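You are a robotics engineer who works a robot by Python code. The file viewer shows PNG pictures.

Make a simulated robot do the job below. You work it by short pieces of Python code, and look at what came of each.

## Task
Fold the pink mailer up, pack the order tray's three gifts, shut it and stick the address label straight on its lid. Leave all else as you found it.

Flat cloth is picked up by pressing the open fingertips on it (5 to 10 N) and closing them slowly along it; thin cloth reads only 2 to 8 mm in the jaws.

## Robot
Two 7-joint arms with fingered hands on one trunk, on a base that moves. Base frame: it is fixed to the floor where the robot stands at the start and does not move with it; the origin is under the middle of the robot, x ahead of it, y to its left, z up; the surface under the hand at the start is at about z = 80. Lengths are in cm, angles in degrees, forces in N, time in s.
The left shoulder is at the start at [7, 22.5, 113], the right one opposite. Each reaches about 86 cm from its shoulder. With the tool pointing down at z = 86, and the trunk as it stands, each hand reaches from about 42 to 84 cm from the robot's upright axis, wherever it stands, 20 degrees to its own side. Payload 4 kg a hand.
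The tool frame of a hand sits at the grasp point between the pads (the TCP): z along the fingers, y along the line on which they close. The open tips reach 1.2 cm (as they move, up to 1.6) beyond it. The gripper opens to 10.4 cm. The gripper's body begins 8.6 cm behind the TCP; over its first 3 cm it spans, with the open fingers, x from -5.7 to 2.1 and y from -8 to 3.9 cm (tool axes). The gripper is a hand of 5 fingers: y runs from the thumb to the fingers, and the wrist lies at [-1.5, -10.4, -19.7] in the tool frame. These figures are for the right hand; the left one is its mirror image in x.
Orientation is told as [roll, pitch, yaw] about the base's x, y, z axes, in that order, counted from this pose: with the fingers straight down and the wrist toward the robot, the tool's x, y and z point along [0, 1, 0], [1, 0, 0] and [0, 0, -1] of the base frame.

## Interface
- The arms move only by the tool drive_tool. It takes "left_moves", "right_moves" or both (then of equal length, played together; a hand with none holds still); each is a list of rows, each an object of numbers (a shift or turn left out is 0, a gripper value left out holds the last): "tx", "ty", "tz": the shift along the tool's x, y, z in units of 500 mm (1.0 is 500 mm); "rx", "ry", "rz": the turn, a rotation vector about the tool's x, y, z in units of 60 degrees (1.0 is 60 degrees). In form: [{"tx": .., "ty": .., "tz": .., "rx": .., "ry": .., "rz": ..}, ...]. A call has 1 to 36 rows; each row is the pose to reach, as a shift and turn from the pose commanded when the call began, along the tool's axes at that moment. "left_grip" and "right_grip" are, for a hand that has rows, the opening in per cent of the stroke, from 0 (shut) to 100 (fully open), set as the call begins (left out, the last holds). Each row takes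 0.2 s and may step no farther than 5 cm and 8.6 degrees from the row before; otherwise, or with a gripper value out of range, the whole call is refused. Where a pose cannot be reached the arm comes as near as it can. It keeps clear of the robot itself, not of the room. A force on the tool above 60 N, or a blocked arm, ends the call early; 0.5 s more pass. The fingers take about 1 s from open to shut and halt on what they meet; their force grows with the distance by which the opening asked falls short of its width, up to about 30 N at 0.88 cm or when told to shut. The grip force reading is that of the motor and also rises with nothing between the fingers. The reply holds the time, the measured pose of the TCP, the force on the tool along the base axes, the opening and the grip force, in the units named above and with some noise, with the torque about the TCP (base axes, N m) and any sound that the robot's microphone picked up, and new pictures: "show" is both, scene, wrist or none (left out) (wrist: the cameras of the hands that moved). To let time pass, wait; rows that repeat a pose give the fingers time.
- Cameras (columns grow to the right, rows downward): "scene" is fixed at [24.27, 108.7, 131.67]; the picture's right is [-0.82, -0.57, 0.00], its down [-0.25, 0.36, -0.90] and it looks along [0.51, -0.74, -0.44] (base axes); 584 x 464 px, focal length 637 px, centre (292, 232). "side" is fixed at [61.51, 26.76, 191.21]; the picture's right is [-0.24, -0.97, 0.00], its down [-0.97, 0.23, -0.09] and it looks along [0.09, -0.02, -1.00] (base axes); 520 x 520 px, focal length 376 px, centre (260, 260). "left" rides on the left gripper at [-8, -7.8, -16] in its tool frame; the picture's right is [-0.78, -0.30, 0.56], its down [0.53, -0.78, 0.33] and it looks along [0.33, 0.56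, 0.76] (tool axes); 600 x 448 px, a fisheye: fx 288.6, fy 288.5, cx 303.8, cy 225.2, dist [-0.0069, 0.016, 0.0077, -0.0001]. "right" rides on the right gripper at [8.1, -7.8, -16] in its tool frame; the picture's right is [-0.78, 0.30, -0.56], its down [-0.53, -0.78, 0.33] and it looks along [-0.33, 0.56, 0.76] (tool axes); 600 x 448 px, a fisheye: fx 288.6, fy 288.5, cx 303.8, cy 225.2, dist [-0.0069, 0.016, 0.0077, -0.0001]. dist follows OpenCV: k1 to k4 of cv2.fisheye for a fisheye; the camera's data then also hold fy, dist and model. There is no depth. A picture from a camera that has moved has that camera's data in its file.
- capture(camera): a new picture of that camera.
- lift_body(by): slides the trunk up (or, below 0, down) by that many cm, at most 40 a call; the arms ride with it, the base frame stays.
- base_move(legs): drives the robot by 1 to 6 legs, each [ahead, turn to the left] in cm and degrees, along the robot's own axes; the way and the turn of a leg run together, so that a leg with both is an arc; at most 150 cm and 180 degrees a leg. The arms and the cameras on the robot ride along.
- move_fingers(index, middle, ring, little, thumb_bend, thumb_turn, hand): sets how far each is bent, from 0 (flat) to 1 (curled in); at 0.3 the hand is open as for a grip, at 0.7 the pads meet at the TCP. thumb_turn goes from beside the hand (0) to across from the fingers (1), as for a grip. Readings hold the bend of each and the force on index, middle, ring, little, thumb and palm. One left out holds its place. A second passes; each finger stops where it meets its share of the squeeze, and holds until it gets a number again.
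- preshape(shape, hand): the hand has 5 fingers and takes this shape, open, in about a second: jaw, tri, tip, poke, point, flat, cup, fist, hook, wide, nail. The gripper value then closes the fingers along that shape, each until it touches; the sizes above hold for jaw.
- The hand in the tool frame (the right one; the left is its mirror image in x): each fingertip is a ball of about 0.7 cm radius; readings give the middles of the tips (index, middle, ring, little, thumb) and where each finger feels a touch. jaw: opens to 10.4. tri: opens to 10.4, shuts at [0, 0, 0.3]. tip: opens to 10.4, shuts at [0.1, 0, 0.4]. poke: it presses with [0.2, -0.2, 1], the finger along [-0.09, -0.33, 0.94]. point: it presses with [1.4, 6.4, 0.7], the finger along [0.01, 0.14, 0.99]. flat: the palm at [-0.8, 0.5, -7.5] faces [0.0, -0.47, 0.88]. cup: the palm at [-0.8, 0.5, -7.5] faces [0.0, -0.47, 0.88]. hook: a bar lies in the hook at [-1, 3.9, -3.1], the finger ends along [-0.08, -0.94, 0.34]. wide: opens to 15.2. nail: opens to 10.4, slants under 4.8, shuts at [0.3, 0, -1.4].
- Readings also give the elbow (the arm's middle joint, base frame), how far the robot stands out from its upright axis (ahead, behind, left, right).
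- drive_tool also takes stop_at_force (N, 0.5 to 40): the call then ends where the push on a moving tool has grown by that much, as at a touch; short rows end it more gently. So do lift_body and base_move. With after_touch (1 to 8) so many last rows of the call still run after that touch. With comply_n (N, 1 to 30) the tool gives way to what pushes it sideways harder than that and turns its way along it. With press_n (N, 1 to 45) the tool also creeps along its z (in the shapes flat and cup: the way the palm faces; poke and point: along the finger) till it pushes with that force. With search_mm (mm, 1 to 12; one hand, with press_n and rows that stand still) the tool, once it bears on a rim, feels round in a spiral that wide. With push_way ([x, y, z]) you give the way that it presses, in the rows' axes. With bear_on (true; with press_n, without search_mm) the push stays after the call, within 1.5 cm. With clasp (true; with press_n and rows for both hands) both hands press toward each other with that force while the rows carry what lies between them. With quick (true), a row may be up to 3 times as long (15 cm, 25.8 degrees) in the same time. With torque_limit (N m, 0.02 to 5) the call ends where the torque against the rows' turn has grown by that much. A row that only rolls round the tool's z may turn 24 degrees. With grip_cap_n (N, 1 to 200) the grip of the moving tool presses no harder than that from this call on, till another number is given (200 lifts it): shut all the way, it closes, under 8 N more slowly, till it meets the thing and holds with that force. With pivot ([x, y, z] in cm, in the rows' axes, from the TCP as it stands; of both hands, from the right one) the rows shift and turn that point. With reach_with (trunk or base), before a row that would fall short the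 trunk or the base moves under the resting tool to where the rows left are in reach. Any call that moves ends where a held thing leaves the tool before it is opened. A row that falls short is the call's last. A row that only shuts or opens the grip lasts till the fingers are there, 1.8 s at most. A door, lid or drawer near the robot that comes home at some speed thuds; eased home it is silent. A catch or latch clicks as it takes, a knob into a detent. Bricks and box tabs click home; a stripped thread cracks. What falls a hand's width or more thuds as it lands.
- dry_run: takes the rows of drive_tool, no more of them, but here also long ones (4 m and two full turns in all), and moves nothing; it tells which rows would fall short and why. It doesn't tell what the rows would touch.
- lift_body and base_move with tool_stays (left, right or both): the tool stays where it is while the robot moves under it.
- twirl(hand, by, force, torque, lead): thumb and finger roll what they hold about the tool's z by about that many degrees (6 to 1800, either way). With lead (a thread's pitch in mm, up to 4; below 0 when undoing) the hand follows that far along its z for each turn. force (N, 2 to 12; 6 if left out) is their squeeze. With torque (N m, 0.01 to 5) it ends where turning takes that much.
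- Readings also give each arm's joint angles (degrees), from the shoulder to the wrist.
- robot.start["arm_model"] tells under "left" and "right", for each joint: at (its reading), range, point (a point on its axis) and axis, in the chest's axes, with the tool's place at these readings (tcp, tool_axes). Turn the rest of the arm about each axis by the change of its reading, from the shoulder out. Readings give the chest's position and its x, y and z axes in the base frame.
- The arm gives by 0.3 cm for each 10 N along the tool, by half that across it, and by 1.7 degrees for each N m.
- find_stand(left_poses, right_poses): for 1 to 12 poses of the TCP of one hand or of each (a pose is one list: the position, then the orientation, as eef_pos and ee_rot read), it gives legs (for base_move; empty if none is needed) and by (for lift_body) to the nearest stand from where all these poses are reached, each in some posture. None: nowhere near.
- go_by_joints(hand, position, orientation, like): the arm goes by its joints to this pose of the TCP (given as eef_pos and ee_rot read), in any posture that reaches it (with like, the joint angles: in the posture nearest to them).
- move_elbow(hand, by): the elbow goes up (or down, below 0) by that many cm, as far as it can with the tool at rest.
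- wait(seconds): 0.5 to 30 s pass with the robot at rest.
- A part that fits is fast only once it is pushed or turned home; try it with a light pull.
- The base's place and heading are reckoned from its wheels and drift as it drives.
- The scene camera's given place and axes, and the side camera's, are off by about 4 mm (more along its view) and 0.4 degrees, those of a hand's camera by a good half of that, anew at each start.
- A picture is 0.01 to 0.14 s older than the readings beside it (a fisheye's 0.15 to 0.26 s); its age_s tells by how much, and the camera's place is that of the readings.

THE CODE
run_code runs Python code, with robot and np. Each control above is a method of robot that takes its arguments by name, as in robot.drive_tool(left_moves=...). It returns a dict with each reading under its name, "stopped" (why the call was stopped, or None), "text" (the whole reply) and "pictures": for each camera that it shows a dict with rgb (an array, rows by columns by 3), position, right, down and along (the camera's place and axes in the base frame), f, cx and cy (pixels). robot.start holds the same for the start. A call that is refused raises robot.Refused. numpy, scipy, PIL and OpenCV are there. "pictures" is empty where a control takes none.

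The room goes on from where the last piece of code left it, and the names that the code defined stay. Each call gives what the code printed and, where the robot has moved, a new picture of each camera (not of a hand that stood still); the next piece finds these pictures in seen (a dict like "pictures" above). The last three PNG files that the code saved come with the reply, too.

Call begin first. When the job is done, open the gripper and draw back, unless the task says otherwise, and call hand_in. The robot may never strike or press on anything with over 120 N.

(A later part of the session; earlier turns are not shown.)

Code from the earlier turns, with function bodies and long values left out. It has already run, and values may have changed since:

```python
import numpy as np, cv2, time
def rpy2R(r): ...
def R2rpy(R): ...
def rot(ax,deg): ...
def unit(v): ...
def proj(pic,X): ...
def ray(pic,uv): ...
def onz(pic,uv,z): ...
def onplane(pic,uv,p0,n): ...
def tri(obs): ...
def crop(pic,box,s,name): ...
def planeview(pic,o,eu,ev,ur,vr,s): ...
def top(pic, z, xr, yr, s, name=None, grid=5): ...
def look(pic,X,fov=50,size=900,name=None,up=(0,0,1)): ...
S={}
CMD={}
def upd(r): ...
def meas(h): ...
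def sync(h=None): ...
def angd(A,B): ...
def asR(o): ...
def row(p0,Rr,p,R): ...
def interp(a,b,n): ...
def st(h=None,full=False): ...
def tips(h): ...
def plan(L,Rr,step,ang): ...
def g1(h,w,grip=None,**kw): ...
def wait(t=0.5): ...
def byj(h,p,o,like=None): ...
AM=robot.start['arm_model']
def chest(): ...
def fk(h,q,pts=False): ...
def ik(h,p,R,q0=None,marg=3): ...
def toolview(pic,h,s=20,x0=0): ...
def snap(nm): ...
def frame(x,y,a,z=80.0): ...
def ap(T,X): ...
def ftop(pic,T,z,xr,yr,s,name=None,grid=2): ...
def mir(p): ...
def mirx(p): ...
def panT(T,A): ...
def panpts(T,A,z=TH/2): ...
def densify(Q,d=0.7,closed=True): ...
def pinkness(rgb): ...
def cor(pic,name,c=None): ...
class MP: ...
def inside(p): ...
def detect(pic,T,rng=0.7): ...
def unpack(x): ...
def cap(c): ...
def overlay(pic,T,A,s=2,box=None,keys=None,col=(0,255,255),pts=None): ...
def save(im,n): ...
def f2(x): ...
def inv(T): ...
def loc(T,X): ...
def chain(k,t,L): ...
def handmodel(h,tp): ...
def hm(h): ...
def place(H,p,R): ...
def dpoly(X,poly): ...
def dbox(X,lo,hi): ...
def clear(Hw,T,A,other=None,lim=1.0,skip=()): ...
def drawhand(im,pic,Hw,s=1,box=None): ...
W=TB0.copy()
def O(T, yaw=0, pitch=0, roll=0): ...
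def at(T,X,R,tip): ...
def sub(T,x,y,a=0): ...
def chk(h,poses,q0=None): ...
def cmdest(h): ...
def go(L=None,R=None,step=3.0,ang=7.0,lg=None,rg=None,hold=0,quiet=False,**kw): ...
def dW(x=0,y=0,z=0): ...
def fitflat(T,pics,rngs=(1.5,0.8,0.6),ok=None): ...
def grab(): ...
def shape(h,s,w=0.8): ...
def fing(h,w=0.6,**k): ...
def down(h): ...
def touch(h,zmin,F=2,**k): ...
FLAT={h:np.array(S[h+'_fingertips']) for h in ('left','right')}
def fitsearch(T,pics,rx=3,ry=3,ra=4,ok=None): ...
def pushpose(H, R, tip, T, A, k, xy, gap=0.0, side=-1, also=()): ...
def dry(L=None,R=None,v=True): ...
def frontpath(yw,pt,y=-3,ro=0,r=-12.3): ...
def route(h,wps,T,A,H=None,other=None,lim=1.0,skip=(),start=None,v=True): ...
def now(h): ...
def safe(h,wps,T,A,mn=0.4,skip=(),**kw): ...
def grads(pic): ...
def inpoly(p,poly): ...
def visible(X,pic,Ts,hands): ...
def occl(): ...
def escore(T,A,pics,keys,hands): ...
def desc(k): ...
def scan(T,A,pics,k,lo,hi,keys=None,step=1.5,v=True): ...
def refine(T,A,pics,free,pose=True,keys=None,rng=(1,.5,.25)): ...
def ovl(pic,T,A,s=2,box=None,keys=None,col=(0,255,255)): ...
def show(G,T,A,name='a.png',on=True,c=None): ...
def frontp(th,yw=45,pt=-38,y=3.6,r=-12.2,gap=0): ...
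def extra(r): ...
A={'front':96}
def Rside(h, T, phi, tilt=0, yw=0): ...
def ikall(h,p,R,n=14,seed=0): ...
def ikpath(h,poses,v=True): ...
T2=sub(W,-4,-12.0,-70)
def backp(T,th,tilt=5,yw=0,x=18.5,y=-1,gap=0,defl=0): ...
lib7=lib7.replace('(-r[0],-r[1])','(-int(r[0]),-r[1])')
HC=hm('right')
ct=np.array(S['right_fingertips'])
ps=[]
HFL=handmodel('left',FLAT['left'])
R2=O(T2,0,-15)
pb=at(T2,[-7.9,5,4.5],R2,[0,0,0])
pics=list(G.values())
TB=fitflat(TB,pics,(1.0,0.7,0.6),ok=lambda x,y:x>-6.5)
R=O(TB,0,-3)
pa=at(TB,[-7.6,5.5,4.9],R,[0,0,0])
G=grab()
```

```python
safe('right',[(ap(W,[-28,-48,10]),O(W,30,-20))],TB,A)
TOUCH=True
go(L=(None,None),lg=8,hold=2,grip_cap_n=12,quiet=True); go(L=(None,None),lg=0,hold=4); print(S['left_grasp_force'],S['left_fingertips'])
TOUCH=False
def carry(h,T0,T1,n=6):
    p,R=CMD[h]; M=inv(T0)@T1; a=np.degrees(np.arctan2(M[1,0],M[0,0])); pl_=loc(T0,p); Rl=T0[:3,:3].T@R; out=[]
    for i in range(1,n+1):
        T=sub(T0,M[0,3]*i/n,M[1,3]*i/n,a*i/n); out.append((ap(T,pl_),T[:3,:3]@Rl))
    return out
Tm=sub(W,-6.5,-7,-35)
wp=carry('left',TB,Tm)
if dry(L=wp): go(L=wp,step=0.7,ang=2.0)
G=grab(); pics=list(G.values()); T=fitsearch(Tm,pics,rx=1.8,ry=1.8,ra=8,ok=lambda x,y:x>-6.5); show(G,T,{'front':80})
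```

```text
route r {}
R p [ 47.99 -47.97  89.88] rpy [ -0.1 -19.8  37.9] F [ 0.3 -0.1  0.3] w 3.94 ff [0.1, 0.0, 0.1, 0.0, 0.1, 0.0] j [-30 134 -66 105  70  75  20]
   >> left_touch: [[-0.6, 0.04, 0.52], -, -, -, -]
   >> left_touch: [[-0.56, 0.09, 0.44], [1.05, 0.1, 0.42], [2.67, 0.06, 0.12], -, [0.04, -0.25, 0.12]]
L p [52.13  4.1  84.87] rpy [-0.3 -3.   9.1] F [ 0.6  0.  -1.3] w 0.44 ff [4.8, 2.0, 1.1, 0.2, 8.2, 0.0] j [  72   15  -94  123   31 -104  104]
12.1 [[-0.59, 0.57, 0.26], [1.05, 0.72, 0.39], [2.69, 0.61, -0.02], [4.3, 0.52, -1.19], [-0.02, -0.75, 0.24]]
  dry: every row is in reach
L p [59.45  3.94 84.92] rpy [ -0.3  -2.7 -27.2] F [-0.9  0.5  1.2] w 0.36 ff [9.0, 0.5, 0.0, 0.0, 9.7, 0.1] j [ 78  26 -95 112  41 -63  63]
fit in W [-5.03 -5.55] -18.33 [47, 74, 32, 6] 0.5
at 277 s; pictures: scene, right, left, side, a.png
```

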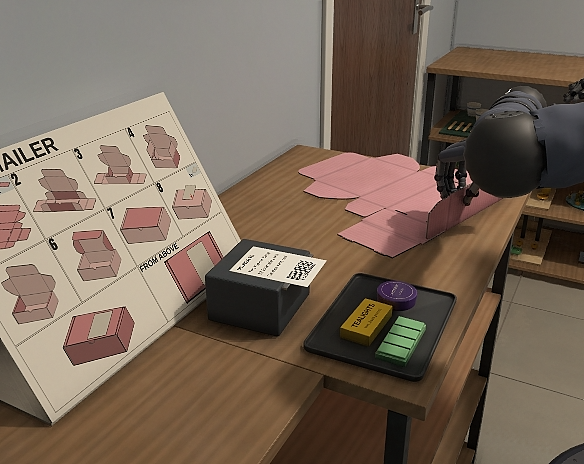

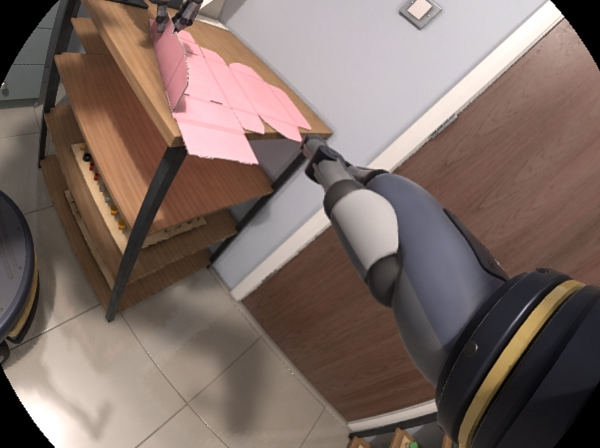

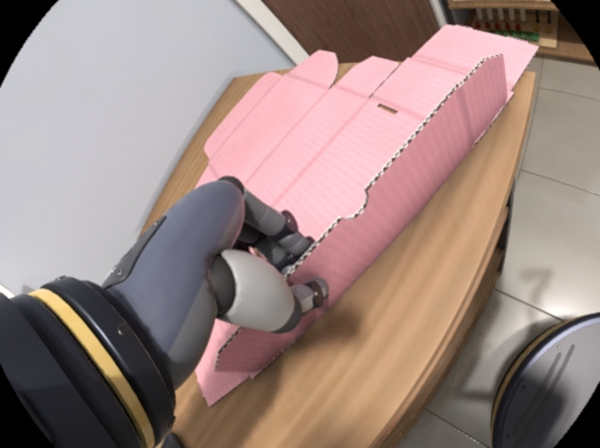

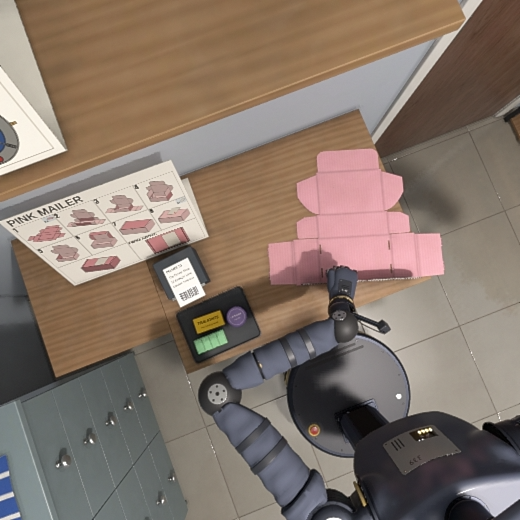

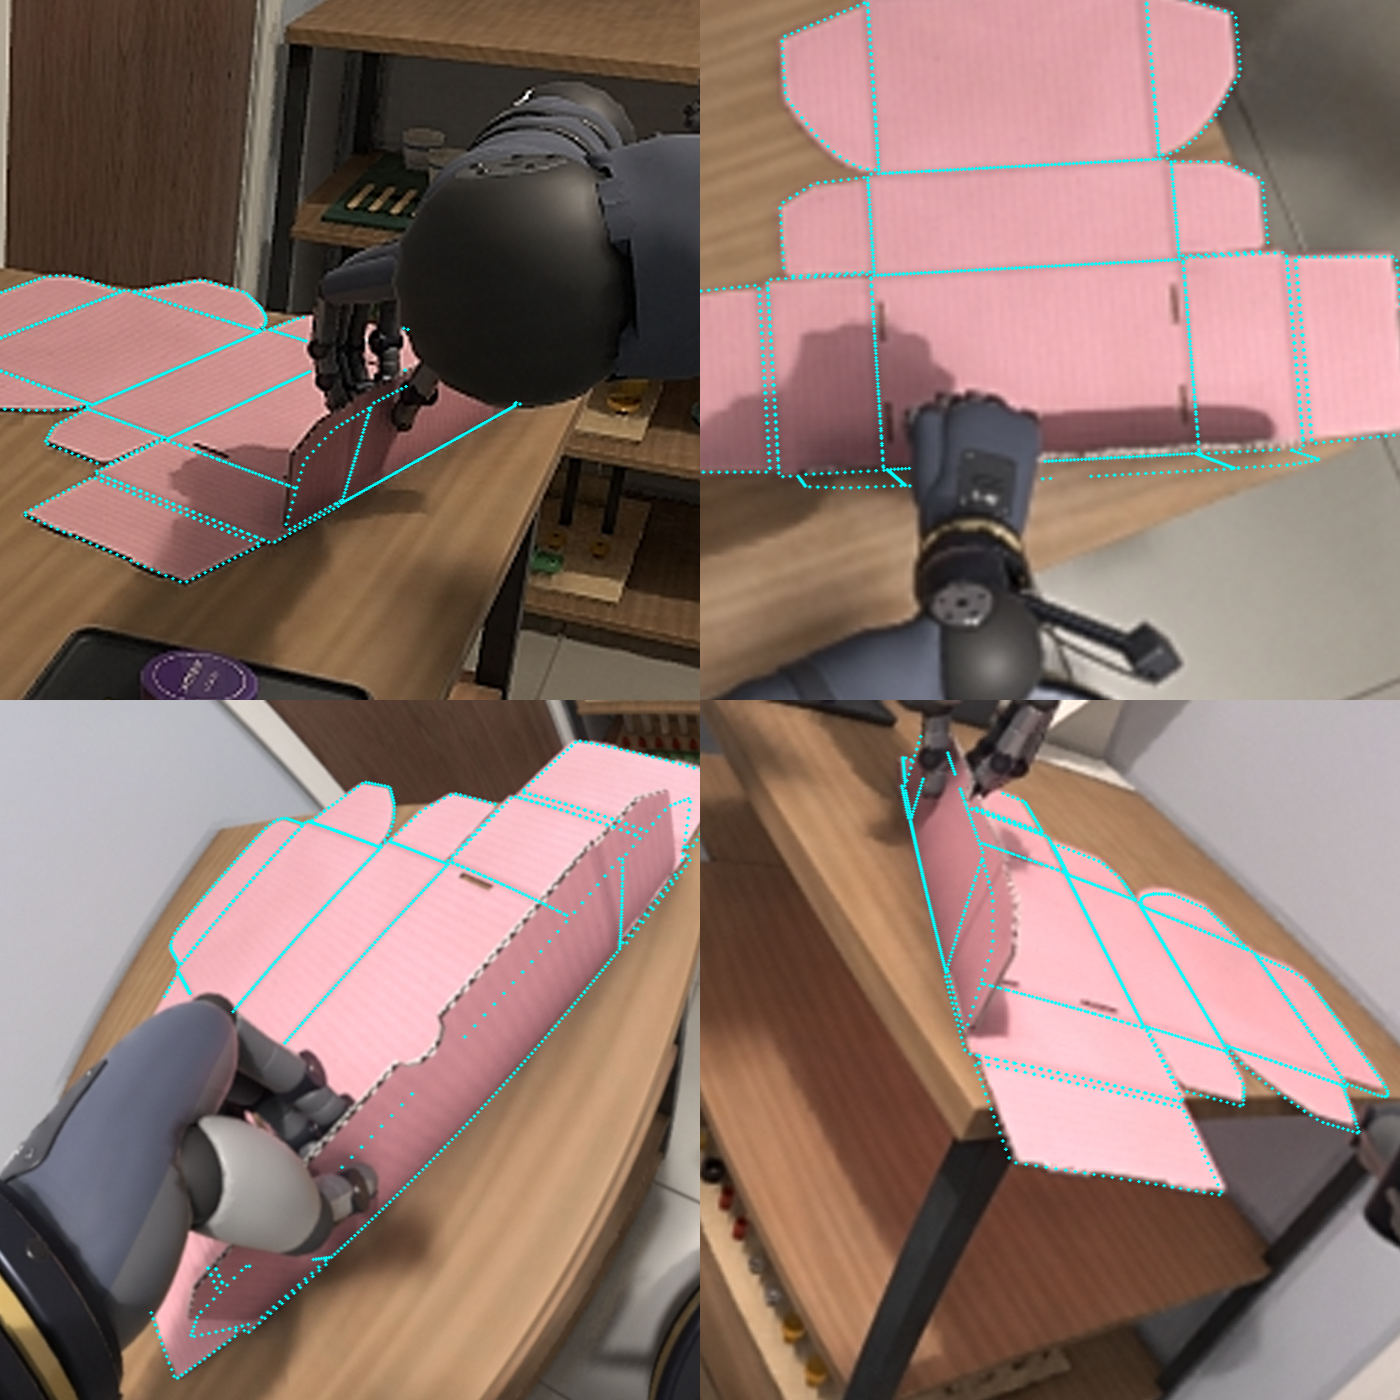

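```python
TB=T; print(loc(TB,CMD['left'][0]))
Tt=sub(W,-4,-11.5,-66)
wp=carry('left',TB,Tt); wp=[(p+[0,0,0.12],R) for p,R in wp]
if dry(L=wp): go(L=wp,step=0.7,ang=2.0)
G=grab(); pics=list(G.values()); T=fitsearch(Tt,pics,rx=1.8,ry=1.8,ra=10,ok=lambda x,y:-6.5<x<14); show(G,T,{'front':88})
```

```text
[-6.51  5.55  4.91]
  dry: every row is in reach
L p [67.97  0.09 84.88] rpy [ -0.2  -2.5 -75.1] F [0.2 0.6 1.4] w 0.24 ff [6.3, 2.2, 0.0, 0.0, 8.7, 0.0] j [ 79  14 -90  72 101 -49 -32]
fit in W [ -4.97 -11.47] -72.76 [21, 62, 36, 11] 0.67
at 282 s; pictures: scene, left, side, a.png
```

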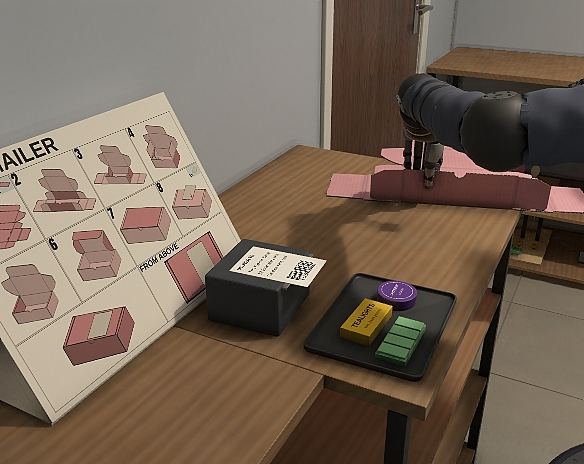

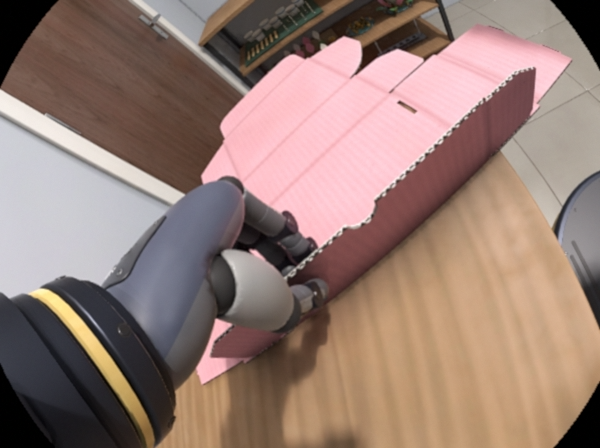

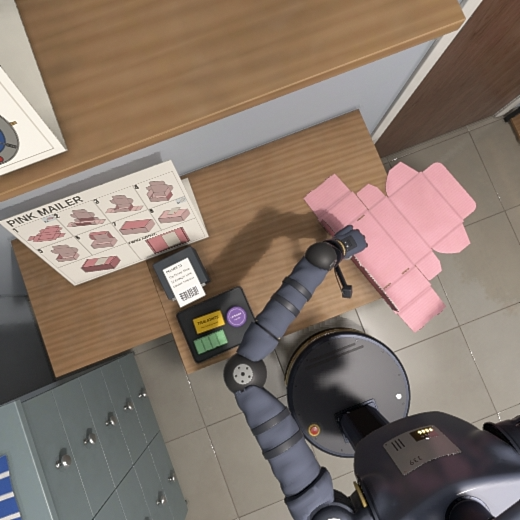

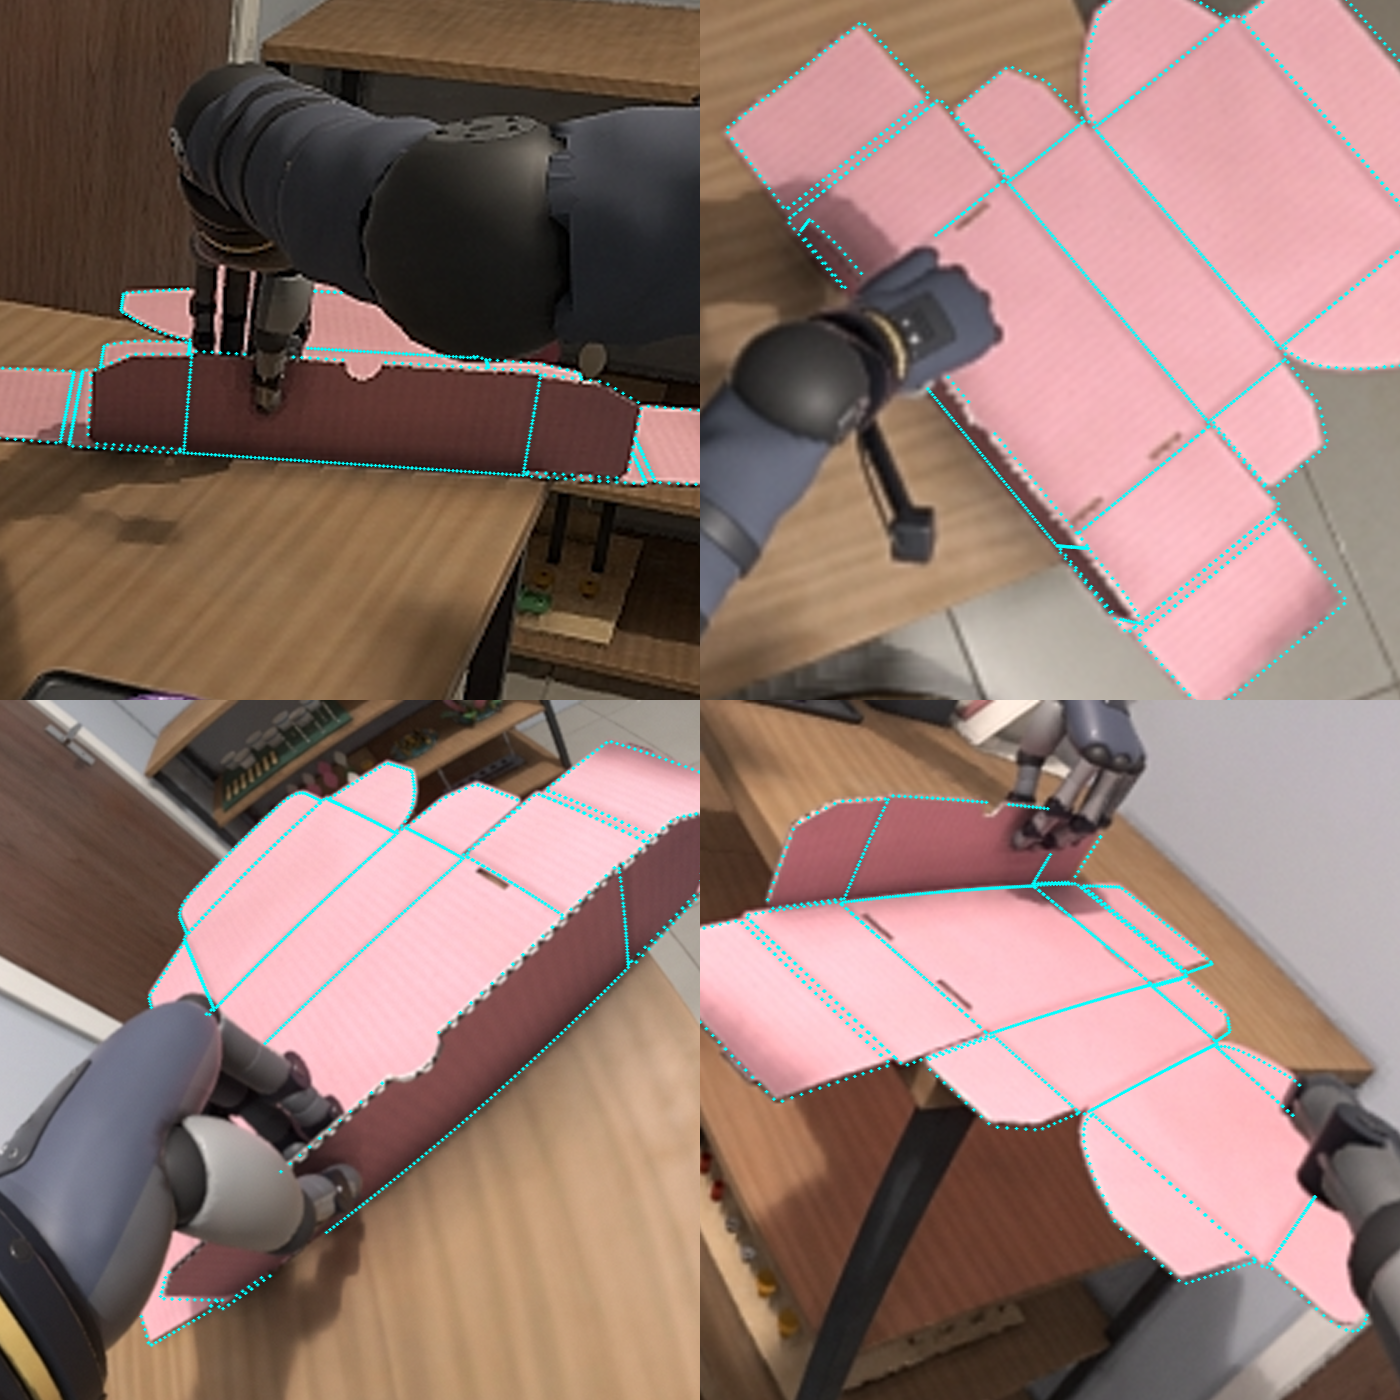

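```python
go(L=(None,None),lg=40,hold=4,grip_cap_n=200)
go(L=(CMD['left'][0]+dW(0,0,9),None),step=1.5,quiet=True)
G=grab(); pics=list(G.values()); TB=fitflat(T,pics,(1.5,0.8,0.6),ok=lambda x,y:-6.5<x<14); A={'front':scan(TB,{},pics,'front',65,95,step=0.5)}
go(R=(ap(W,[-28,-52,18]),O(W,20,-25)),quiet=True)
R=Rside('right',TB,8,5); p=ap(W,[-28,-50,22]); print(R2rpy(R)); res=ikall('right',p,R); print([(round(m),q.round()) for m,q in res])
ps=[backp(TB,th,x=np.interp(th,[55,90],[18.5,14.5])) for th in (0,20,40,60,80,100,122)]
ikpath('right',ps)
```

```text
L p [67.96  0.07 84.87] rpy [ -0.2  -2.5 -75.1] F [-0.6  0.5  0.8] w 4.21 ff [0.0, 0.1, 0.0, 0.1, 0.0, 0.0] j [ 79  14 -90  72 101 -49 -32]
fit in W [ -5.   -11.35] -72.84 [19, 61, 32, 8] 0.51
  scan front [(85.0, 327), (81.5, 317), (73.5, 309)] med 285
[170.59  31.65  19.93]
[(38, array([-28.,  21.,  63.,  98., -37.,  70., -95.])), (32, array([-18.,  17.,  69.,  98., 132., -77.,  93.])), (16, array([  21.,  106.,  -97.,   98., -110.,  -99.,    4.])), (9, array([ -57.,   39.,   48.,   98.,    6.,   61., -129.])), (8, array([  -5.,  106.,  -78.,   98., -104., -107.,    1.]))]
   r True 24 [ -2   5  31  77 128 -61  54] [-16   9  15 120  78 -51   8] elb [-51. -21.   1.] [-58. -23.   2.]
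   r True 24 [  22   59  -75   77 -113  -70  -13] [  22   74  -66  120  -89  -23 -146] elb [-44. -45.  17.] [-46. -49.  24.]
   r True 6 [ 26  60 -81  77  70  72 166] [ 28  75 -73 120  92  25  34] elb [-43. -45.  17.] [-46. -49.  25.]
   r True 3 [  -7   16   16   77  -31   53 -137] [ -19   29    4  120  -94   31 -167] elb [-53. -27.   2.] [-59. -33.   6.]
at 287 s; pictures: scene, right, left, side
```

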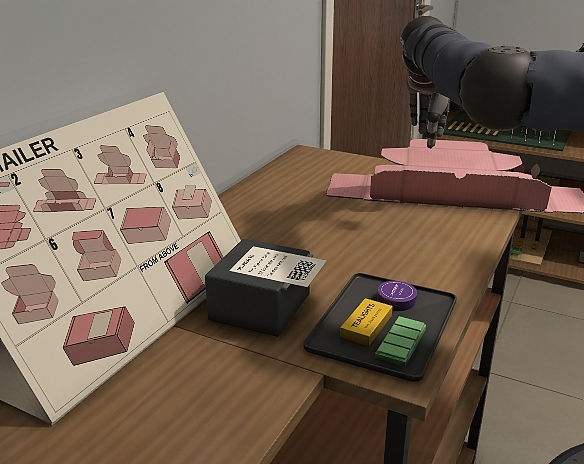

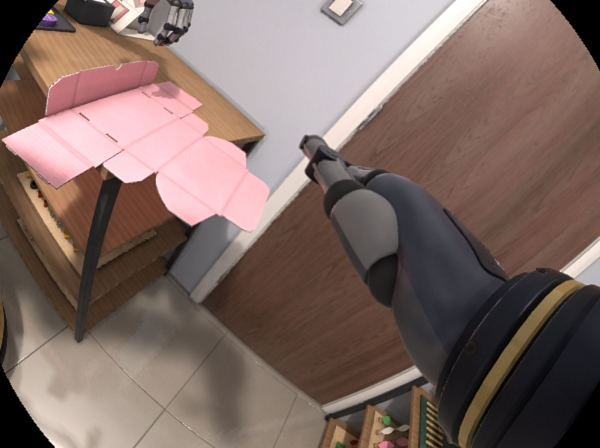

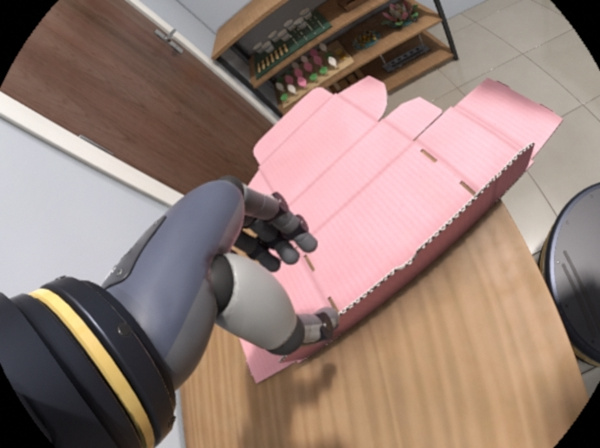

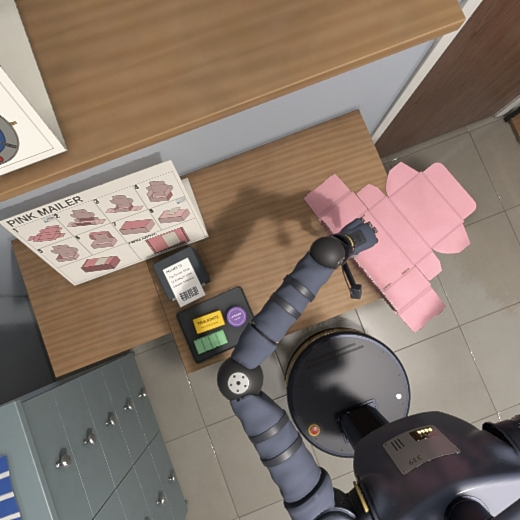

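```python
go(L=(CMD['left'][0]+dW(0,3,6),None),quiet=True)
shape('left','flat',1.0); FLAT['left']=np.array(S['left_fingertips']); HFL=hm('left'); A={'front':78}
R=O(TB,0,12); pl=at(TB,[1.2,0,0.85],R,FLAT['left'][1])
print(clear(place(HFL,*pl),TB,dict(front=78,back=124,lid=5,tuck=2),place(HC,*ps[-1]),lim=1.6))
safe('left',[(pl[0]+dW(0,1,9),R),(pl[0]+dW(0,0,1.0),R)],TB,A,mn=0.5,step=2)
touch('left',0.15); go(L=(None,None),hold=5,press_n=14,bear_on=True,push_way=down('left')); print(loc(TB,tips('left')))
byj('right',p,Rside('right',TB,8,5),like=[-18,17,69,98,132,-77,93])
```

```text
[(-0.0, 'base', 'mi3'), (0.15, 'table', 'mi3'), (0.65, 'base', 'ix3'), (0.7, 'base', 'ri3'), (0.8, 'table', 'ix3'), (0.83, 'front', 'th1'), (0.85, 'table', 'ri3'), (1.37, 'tuck', 'wrist')]
  route l {'base': (1.0, 'mi3', 1)}
L p [60.6  -0.24 82.27] rpy [  0.   12.  -65.1] F [-0.6  0.7 -0.3] w 0.0 ff [0.1, 0.1, 0.0, 0.0, 0.0, 0.0] j [  87   12 -104   88   86  -51    4]
   >> stopped in row 6 (left hand): the force on the tool changed by as much as was asked
L p [60.69 -0.28 81.22] rpy [  0.   11.8 -65.2] F [ 0.1 -0.6  1.3] w 0.0 ff [0.0, 0.4, 0.0, 0.1, 0.6, 0.1] j [  87   12 -105   87   86  -49    4]
L p [60.68 -0.32 80.47] rpy [  0.3  10.2 -65.2] F [-1.6  3.5  9.7] w 0.0 ff [0.9, 7.9, 0.0, 0.1, 0.4, 0.0] j [  85   12 -106   87   84  -46    4]
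[[ 0.19 -2.32  0.98]
 [ 1.71  0.04  0.86]
 [ 0.65  2.2   1.1 ]
 [-1.42  4.44  2.79]
 [-3.04 -5.13  4.04]]
Traceback (most recent call last):
  File "code41", line 8, in <module>
    byj('right',p,Rside('right',TB,8,5),like=[-18,17,69,98,132,-77,93])
    ~~~^^^^^^^^^^^^^^^^^^^^^^^^^^^^^^^^^^^^^^^^^^^^^^^^^^^^^^^^^^^^^^^^
Refused: it found no way there; nothing moved
at 296 s; pictures: scene, left, side
```

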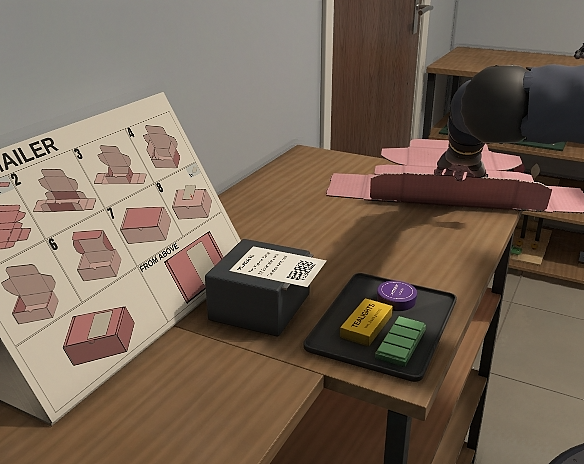

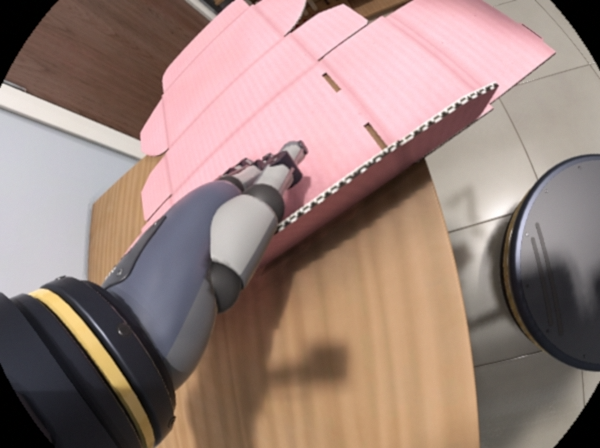

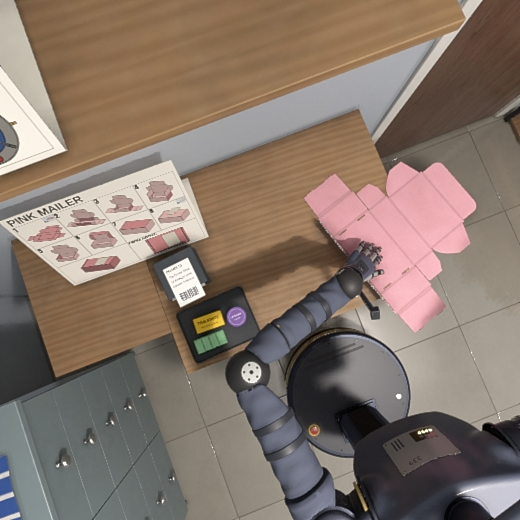

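```python
R=O(TB,0,19); pl=at(TB,[1.5,0,0.85],R,FLAT['left'][1])
CMD['left']=cmdest('left'); go(L=[(CMD['left'][0]+dW(0,0,2.2),None),(pl[0]+dW(0,0,0.9),R)],step=1,quiet=True)
touch('left',0.15); go(L=(None,None),hold=8,press_n=14,bear_on=True,push_way=down('left')); print(loc(TB,tips('left')))
print(clear(now('left'),TB,dict(front=78,back=124,lid=5,tuck=2),lim=1.6))
st('right')
for y0,z0 in ((-50,18),(-45,8)):
    wp=[(ap(W,[-28,y0,z0]),Rside('right',TB,ph,5)) for ph in (170,130,90,50,8)]
    dry(R=wp)
```

```text
>> stopped in row 4 (left hand): the force on the tool changed by as much as was asked
L p [60.65 -0.6  82.75] rpy [ -0.5  20.4 -65.3] F [-0.1 -0.7  1. ] w 0.0 ff [0.0, 1.0, 0.0, 0.0, 0.0, 0.0] j [  89    6 -104   80   91  -59    2]
L p [60.76 -0.63 81.93] rpy [ -0.1  17.9 -65. ] F [-1.7  4.1 14. ] w 0.0 ff [0.0, 13.9, 0.0, 0.1, 0.0, 0.0] j [  87    7 -104   81   89  -56    3]
[[ 0.49 -2.26  1.19]
 [ 1.84 -0.14  0.55]
 [ 0.94  2.2   1.18]
 [-0.9   4.44  3.12]
 [-2.34 -5.14  4.57]]
[(-1.12, 'tuck', 'wrist'), (-0.3, 'base', 'mi3'), (-0.15, 'table', 'mi3'), (-0.01, 'tuck', 'cam'), (0.33, 'base', 'ri3'), (0.34, 'base', 'ix3'), (0.48, 'table', 'ri3'), (0.49, 'table', 'ix3'), (1.36, 'tuck', 'rod')]
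R p [ 48.18 -51.69  98.01] rpy [  0.1 -24.7  27.8] F [0.1 0.1 0.4] w 3.94 ff [0.0, 0.0, 0.0, 0.0, 0.0, 0.1] j [-24 140 -76 104  75  83  30]
  dry: right hand would fall short: row 5 (row 5: joint 6, 7 at its end (1 is at the shoulder); short by 0.1 cm and 8.0 degrees; another posture of the arm reaches the last pose; with reach_with the robot looks for a place from which the rows are in reach)
  dry: every row is in reach
at 301 s; pictures: scene, left, side
```

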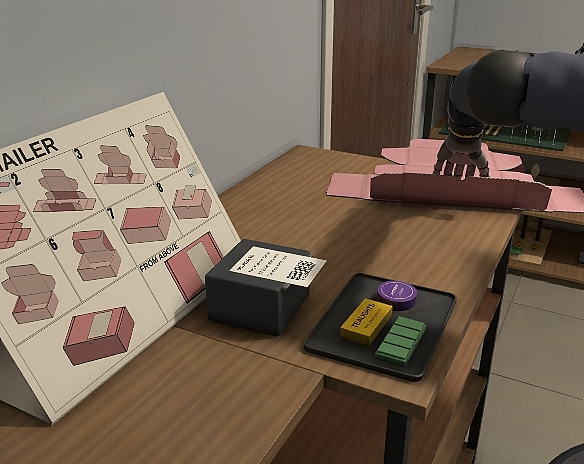

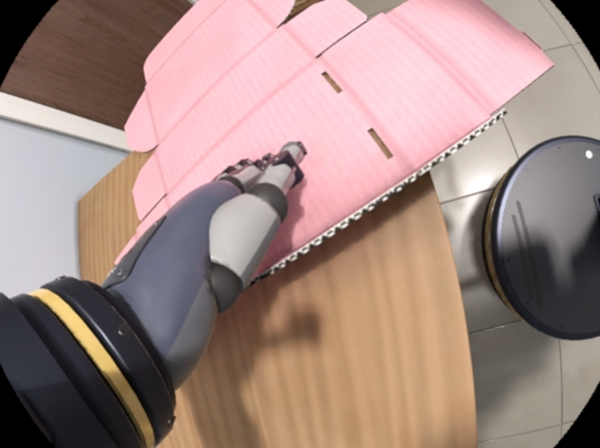

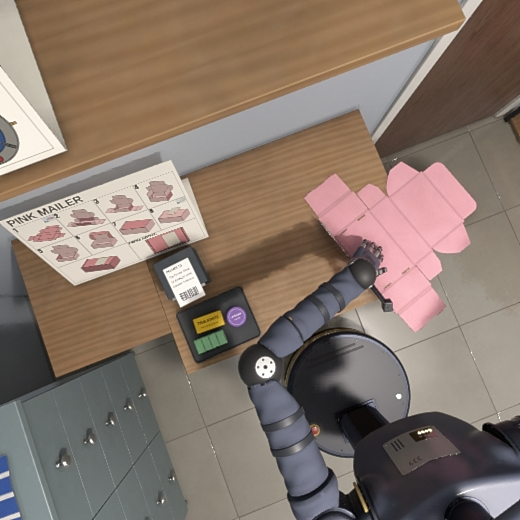

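```python
wp=[(ap(W,[-28,-45,8]),Rside('right',TB,ph,5)) for ph in (170,130,90,50,8)]
safe('right',wp,TB,A)
p0=backp(TB,0,gap=2.0); R=p0[1]
back=p0[0]+TB[:3,:3]@np.array([2,-18,0])
def bp(th,defl=0): return backp(TB,th,x=np.interp(th,[55,90],[18.5,14.5]),defl=defl)
wp=[(np.r_[CMD['right'][0][:2],p0[0][2]],R),(back,R),p0]
dry(R=wp+[bp(t) for t in (0,20,40,60,80,100,122)])
safe('right',wp,TB,A,mn=1.0)
G=grab(); show(G,TB,A)
```

```text
route r {}
R p [ 47.28 -44.94  88.12] rpy [170.7  31.8  20. ] F [-0.2  1.3  0.1] w 3.94 ff [0.0, 0.0, 0.0, 0.1, 0.1, 0.0] j [  0  82 -81  84  69 102 173]
  dry: every row is in reach
  route r {}
R p [ 66.47 -28.98  81.99] rpy [170.5  31.7  19.8] F [ 0.4 -0.1 -0.7] w 3.94 ff [0.1, 0.1, 0.1, 0.0, 0.0, 0.0] j [  41   55 -107   72   82   83  166]
at 311 s; pictures: scene, right, side, a.png
```

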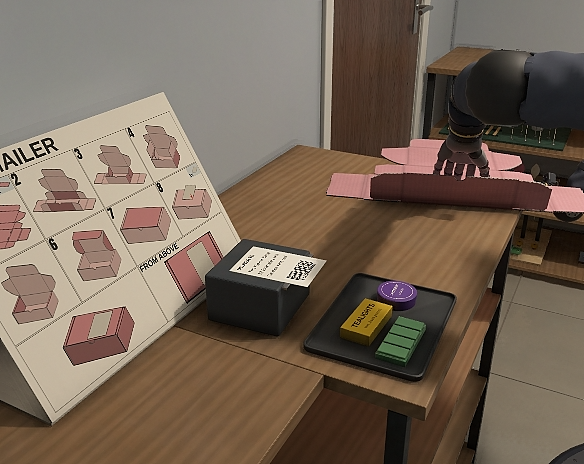

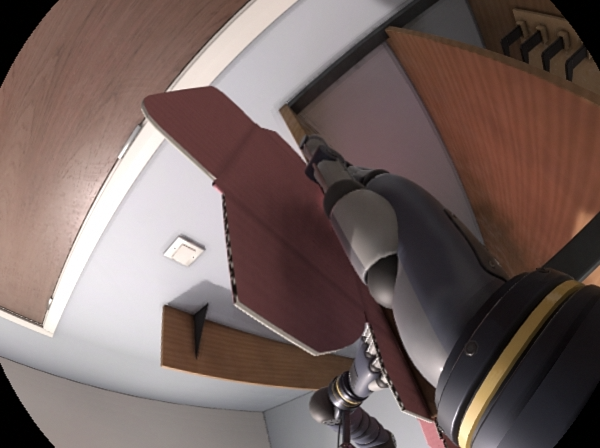

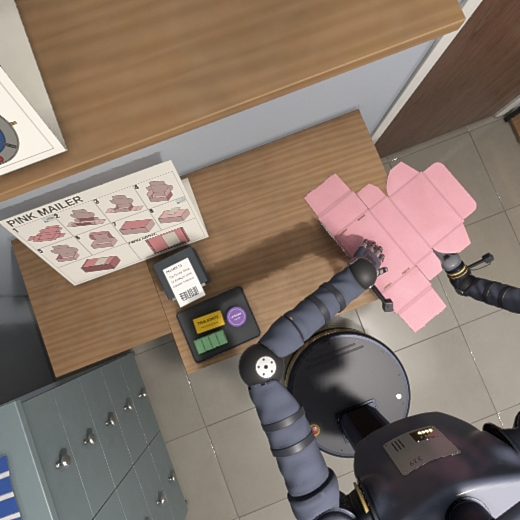

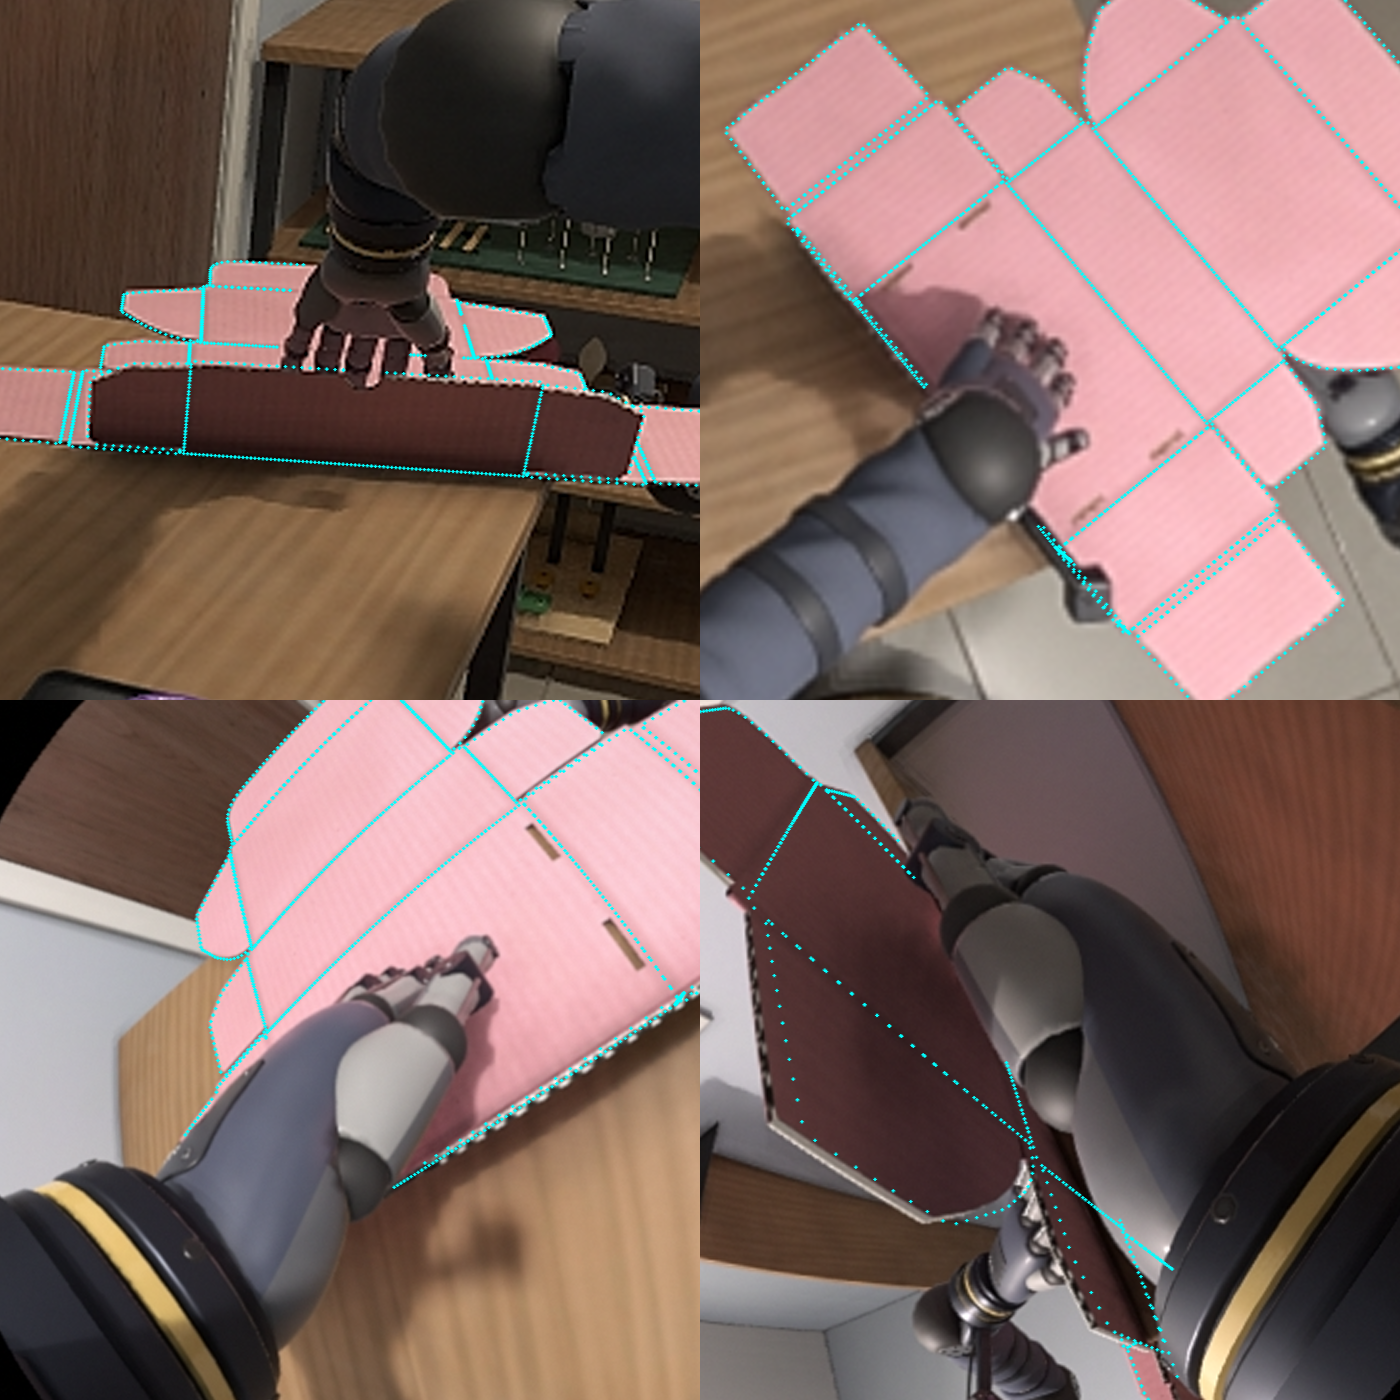

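```python
for th in (0,15,30,45,60,70):
    go(R=[bp(t) for t in (max(0,th-7),th)],step=0.5,ang=3,stop_at_force=10,quiet=True); print(th,S['right_force'],S['right_finger forces'],S['left_force'])
G=grab(); pics=list(G.values()); A['back']=scan(TB,A,pics,'back',35,80,keys=['back','ebl','ebr']); A['lid']=scan(TB,A,pics,'lid',-10,35); show(G,TB,A,c=ap(TB,[5,0,8]))
```

```text
0 [0.2, 0.0, 0.4] [0.1, 0.0, 0.0, 0.1, 0.1, 0.1] [0.5, 0.2, 13.5]
15 [0.8, -0.9, -2.0] [0.0, 1.3, 0.6, 0.1, 0.1, 0.0] [-0.6, 1.0, 15.1]
30 [0.2, -1.6, -2.0] [0.5, 1.4, 0.0, 0.1, 0.0, 0.0] [0.2, 0.3, 14.0]
45 [1.0, -1.0, -2.6] [0.0, 1.9, 0.7, 0.0, 0.0, 0.0] [-0.6, 1.7, 13.6]
60 [2.1, -1.9, -0.9] [0.0, 0.8, 1.9, 0.1, 0.1, 0.0] [-0.7, 0.8, 14.2]
70 [1.1, -1.7, -1.5] [0.0, 1.6, 1.1, 0.0, 0.1, 0.0] [0.4, 0.5, 14.4]
  scan back [(74.0, 213), (60.5, 174), (44.0, 142)] med 171
  scan lid [(-2.5, 287), (-5.5, 254), (2.0, 243)] med 174
at 323 s; pictures: scene, right, side, a.png
```

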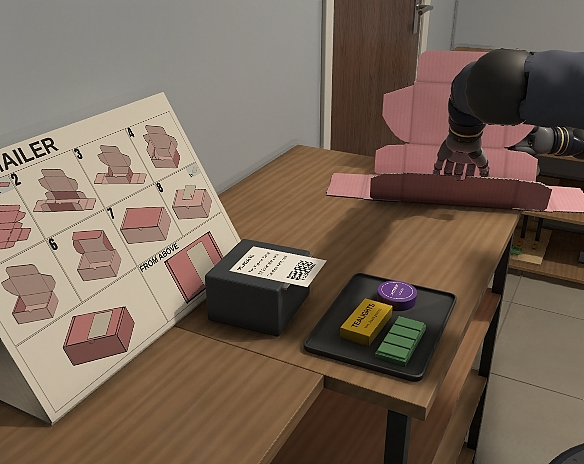

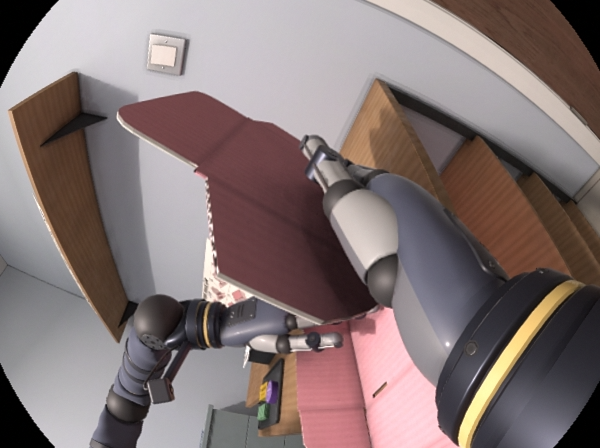

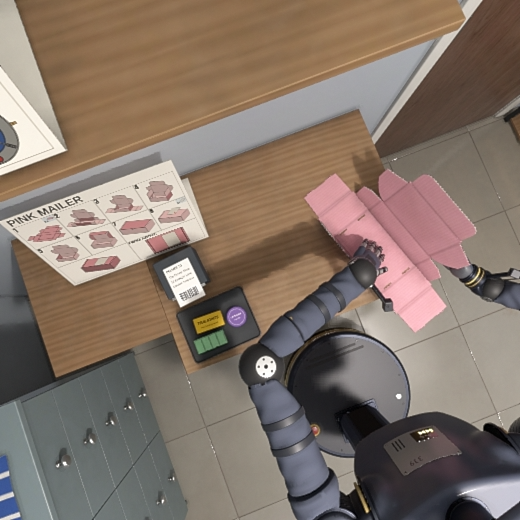

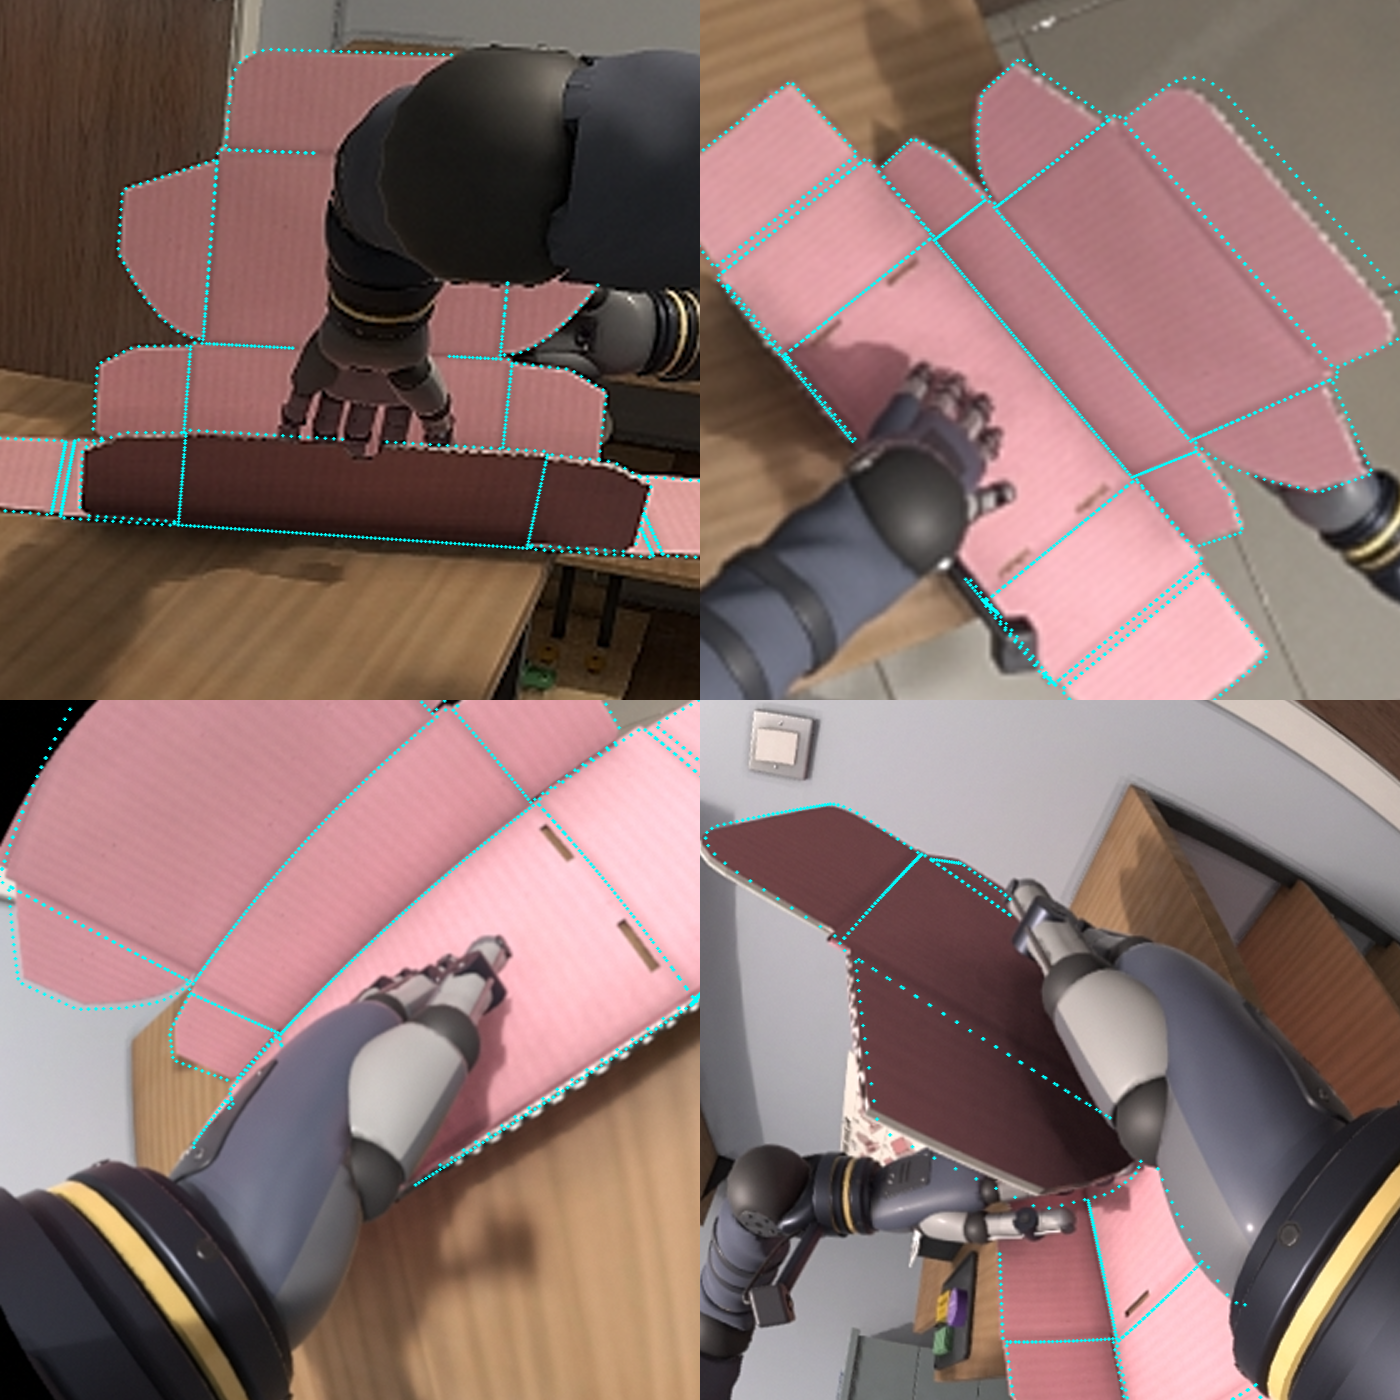

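```python
for ths in ((78,85),(92,100),(106,112),(116,120)):
    go(R=[bp(t) for t in ths],step=0.5,ang=3,stop_at_force=10,quiet=True); print(ths[-1],S['right_force'],S['right_finger forces'],S['left_force'],S['left_finger forces'])
G1=grab(); pics=list(G1.values()); A1=dict(A,lid=0); A1['back']=scan(TB,A1,pics,'back',105,130,step=1); show(G1,TB,A1,'b.png',c=ap(TB,[2,0,8]))
go(R=[bp(t) for t in (110,100,90,80,72)],step=0.7,ang=4); wait(1)
G=grab(); pics=list(G.values()); A['lid']=0; A['back']=scan(TB,A,pics,'back',70,110,step=1); T,A=refine(TB,A,pics,['back','lid','tuck','front']); show(G,T,A,c=ap(TB,[5,0,8]))
```

```text
85 [1.6, -2.0, -1.0] [0.0, 1.5, 1.3, 0.0, 0.1, 0.0] [-1.3, 0.8, 13.6] [0.0, 13.8, 0.1, 0.0, 0.1, 0.1]
100 [0.4, -2.2, 0.3] [0.5, 0.4, 1.0, 0.0, 0.1, 0.0] [-0.4, 1.4, 15.0] [0.0, 14.7, 0.0, 0.2, 0.0, 0.0]
112 [0.5, -3.0, 0.3] [0.1, 1.6, 0.9, 0.0, 0.1, 0.0] [-0.1, 1.8, 14.1] [0.0, 13.8, 0.1, 0.0, 0.1, 0.0]
120 [0.8, -2.5, 1.5] [0.1, 0.4, 2.3, 0.1, 0.1, 0.0] [0.3, 0.4, 13.8] [0.0, 13.4, 0.0, 0.0, 0.0, 0.0]
  scan back [(118.0, 451), (124.0, 298), (114.0, 296)] med 287
R p [ 61.03 -17.62  91.85] rpy [105.4   9.4  -5.4] F [ 0.5 -0.8 -0.1] w 3.98 ff [0.0, 0.0, 0.0, 0.1, 0.1, 0.0] j [  57   77 -106  108   69   48  102]
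  scan back [(83.0, 501), (85.0, 471), (110.0, 384)] med 317
  T in W [ -4.72 -11.26] -73.44 {'front': 70.0, 'back': 83.0, 'lid': 0.0, 'tuck': -0.5}
at 336 s; pictures: scene, right, side, b.png, a.png
```

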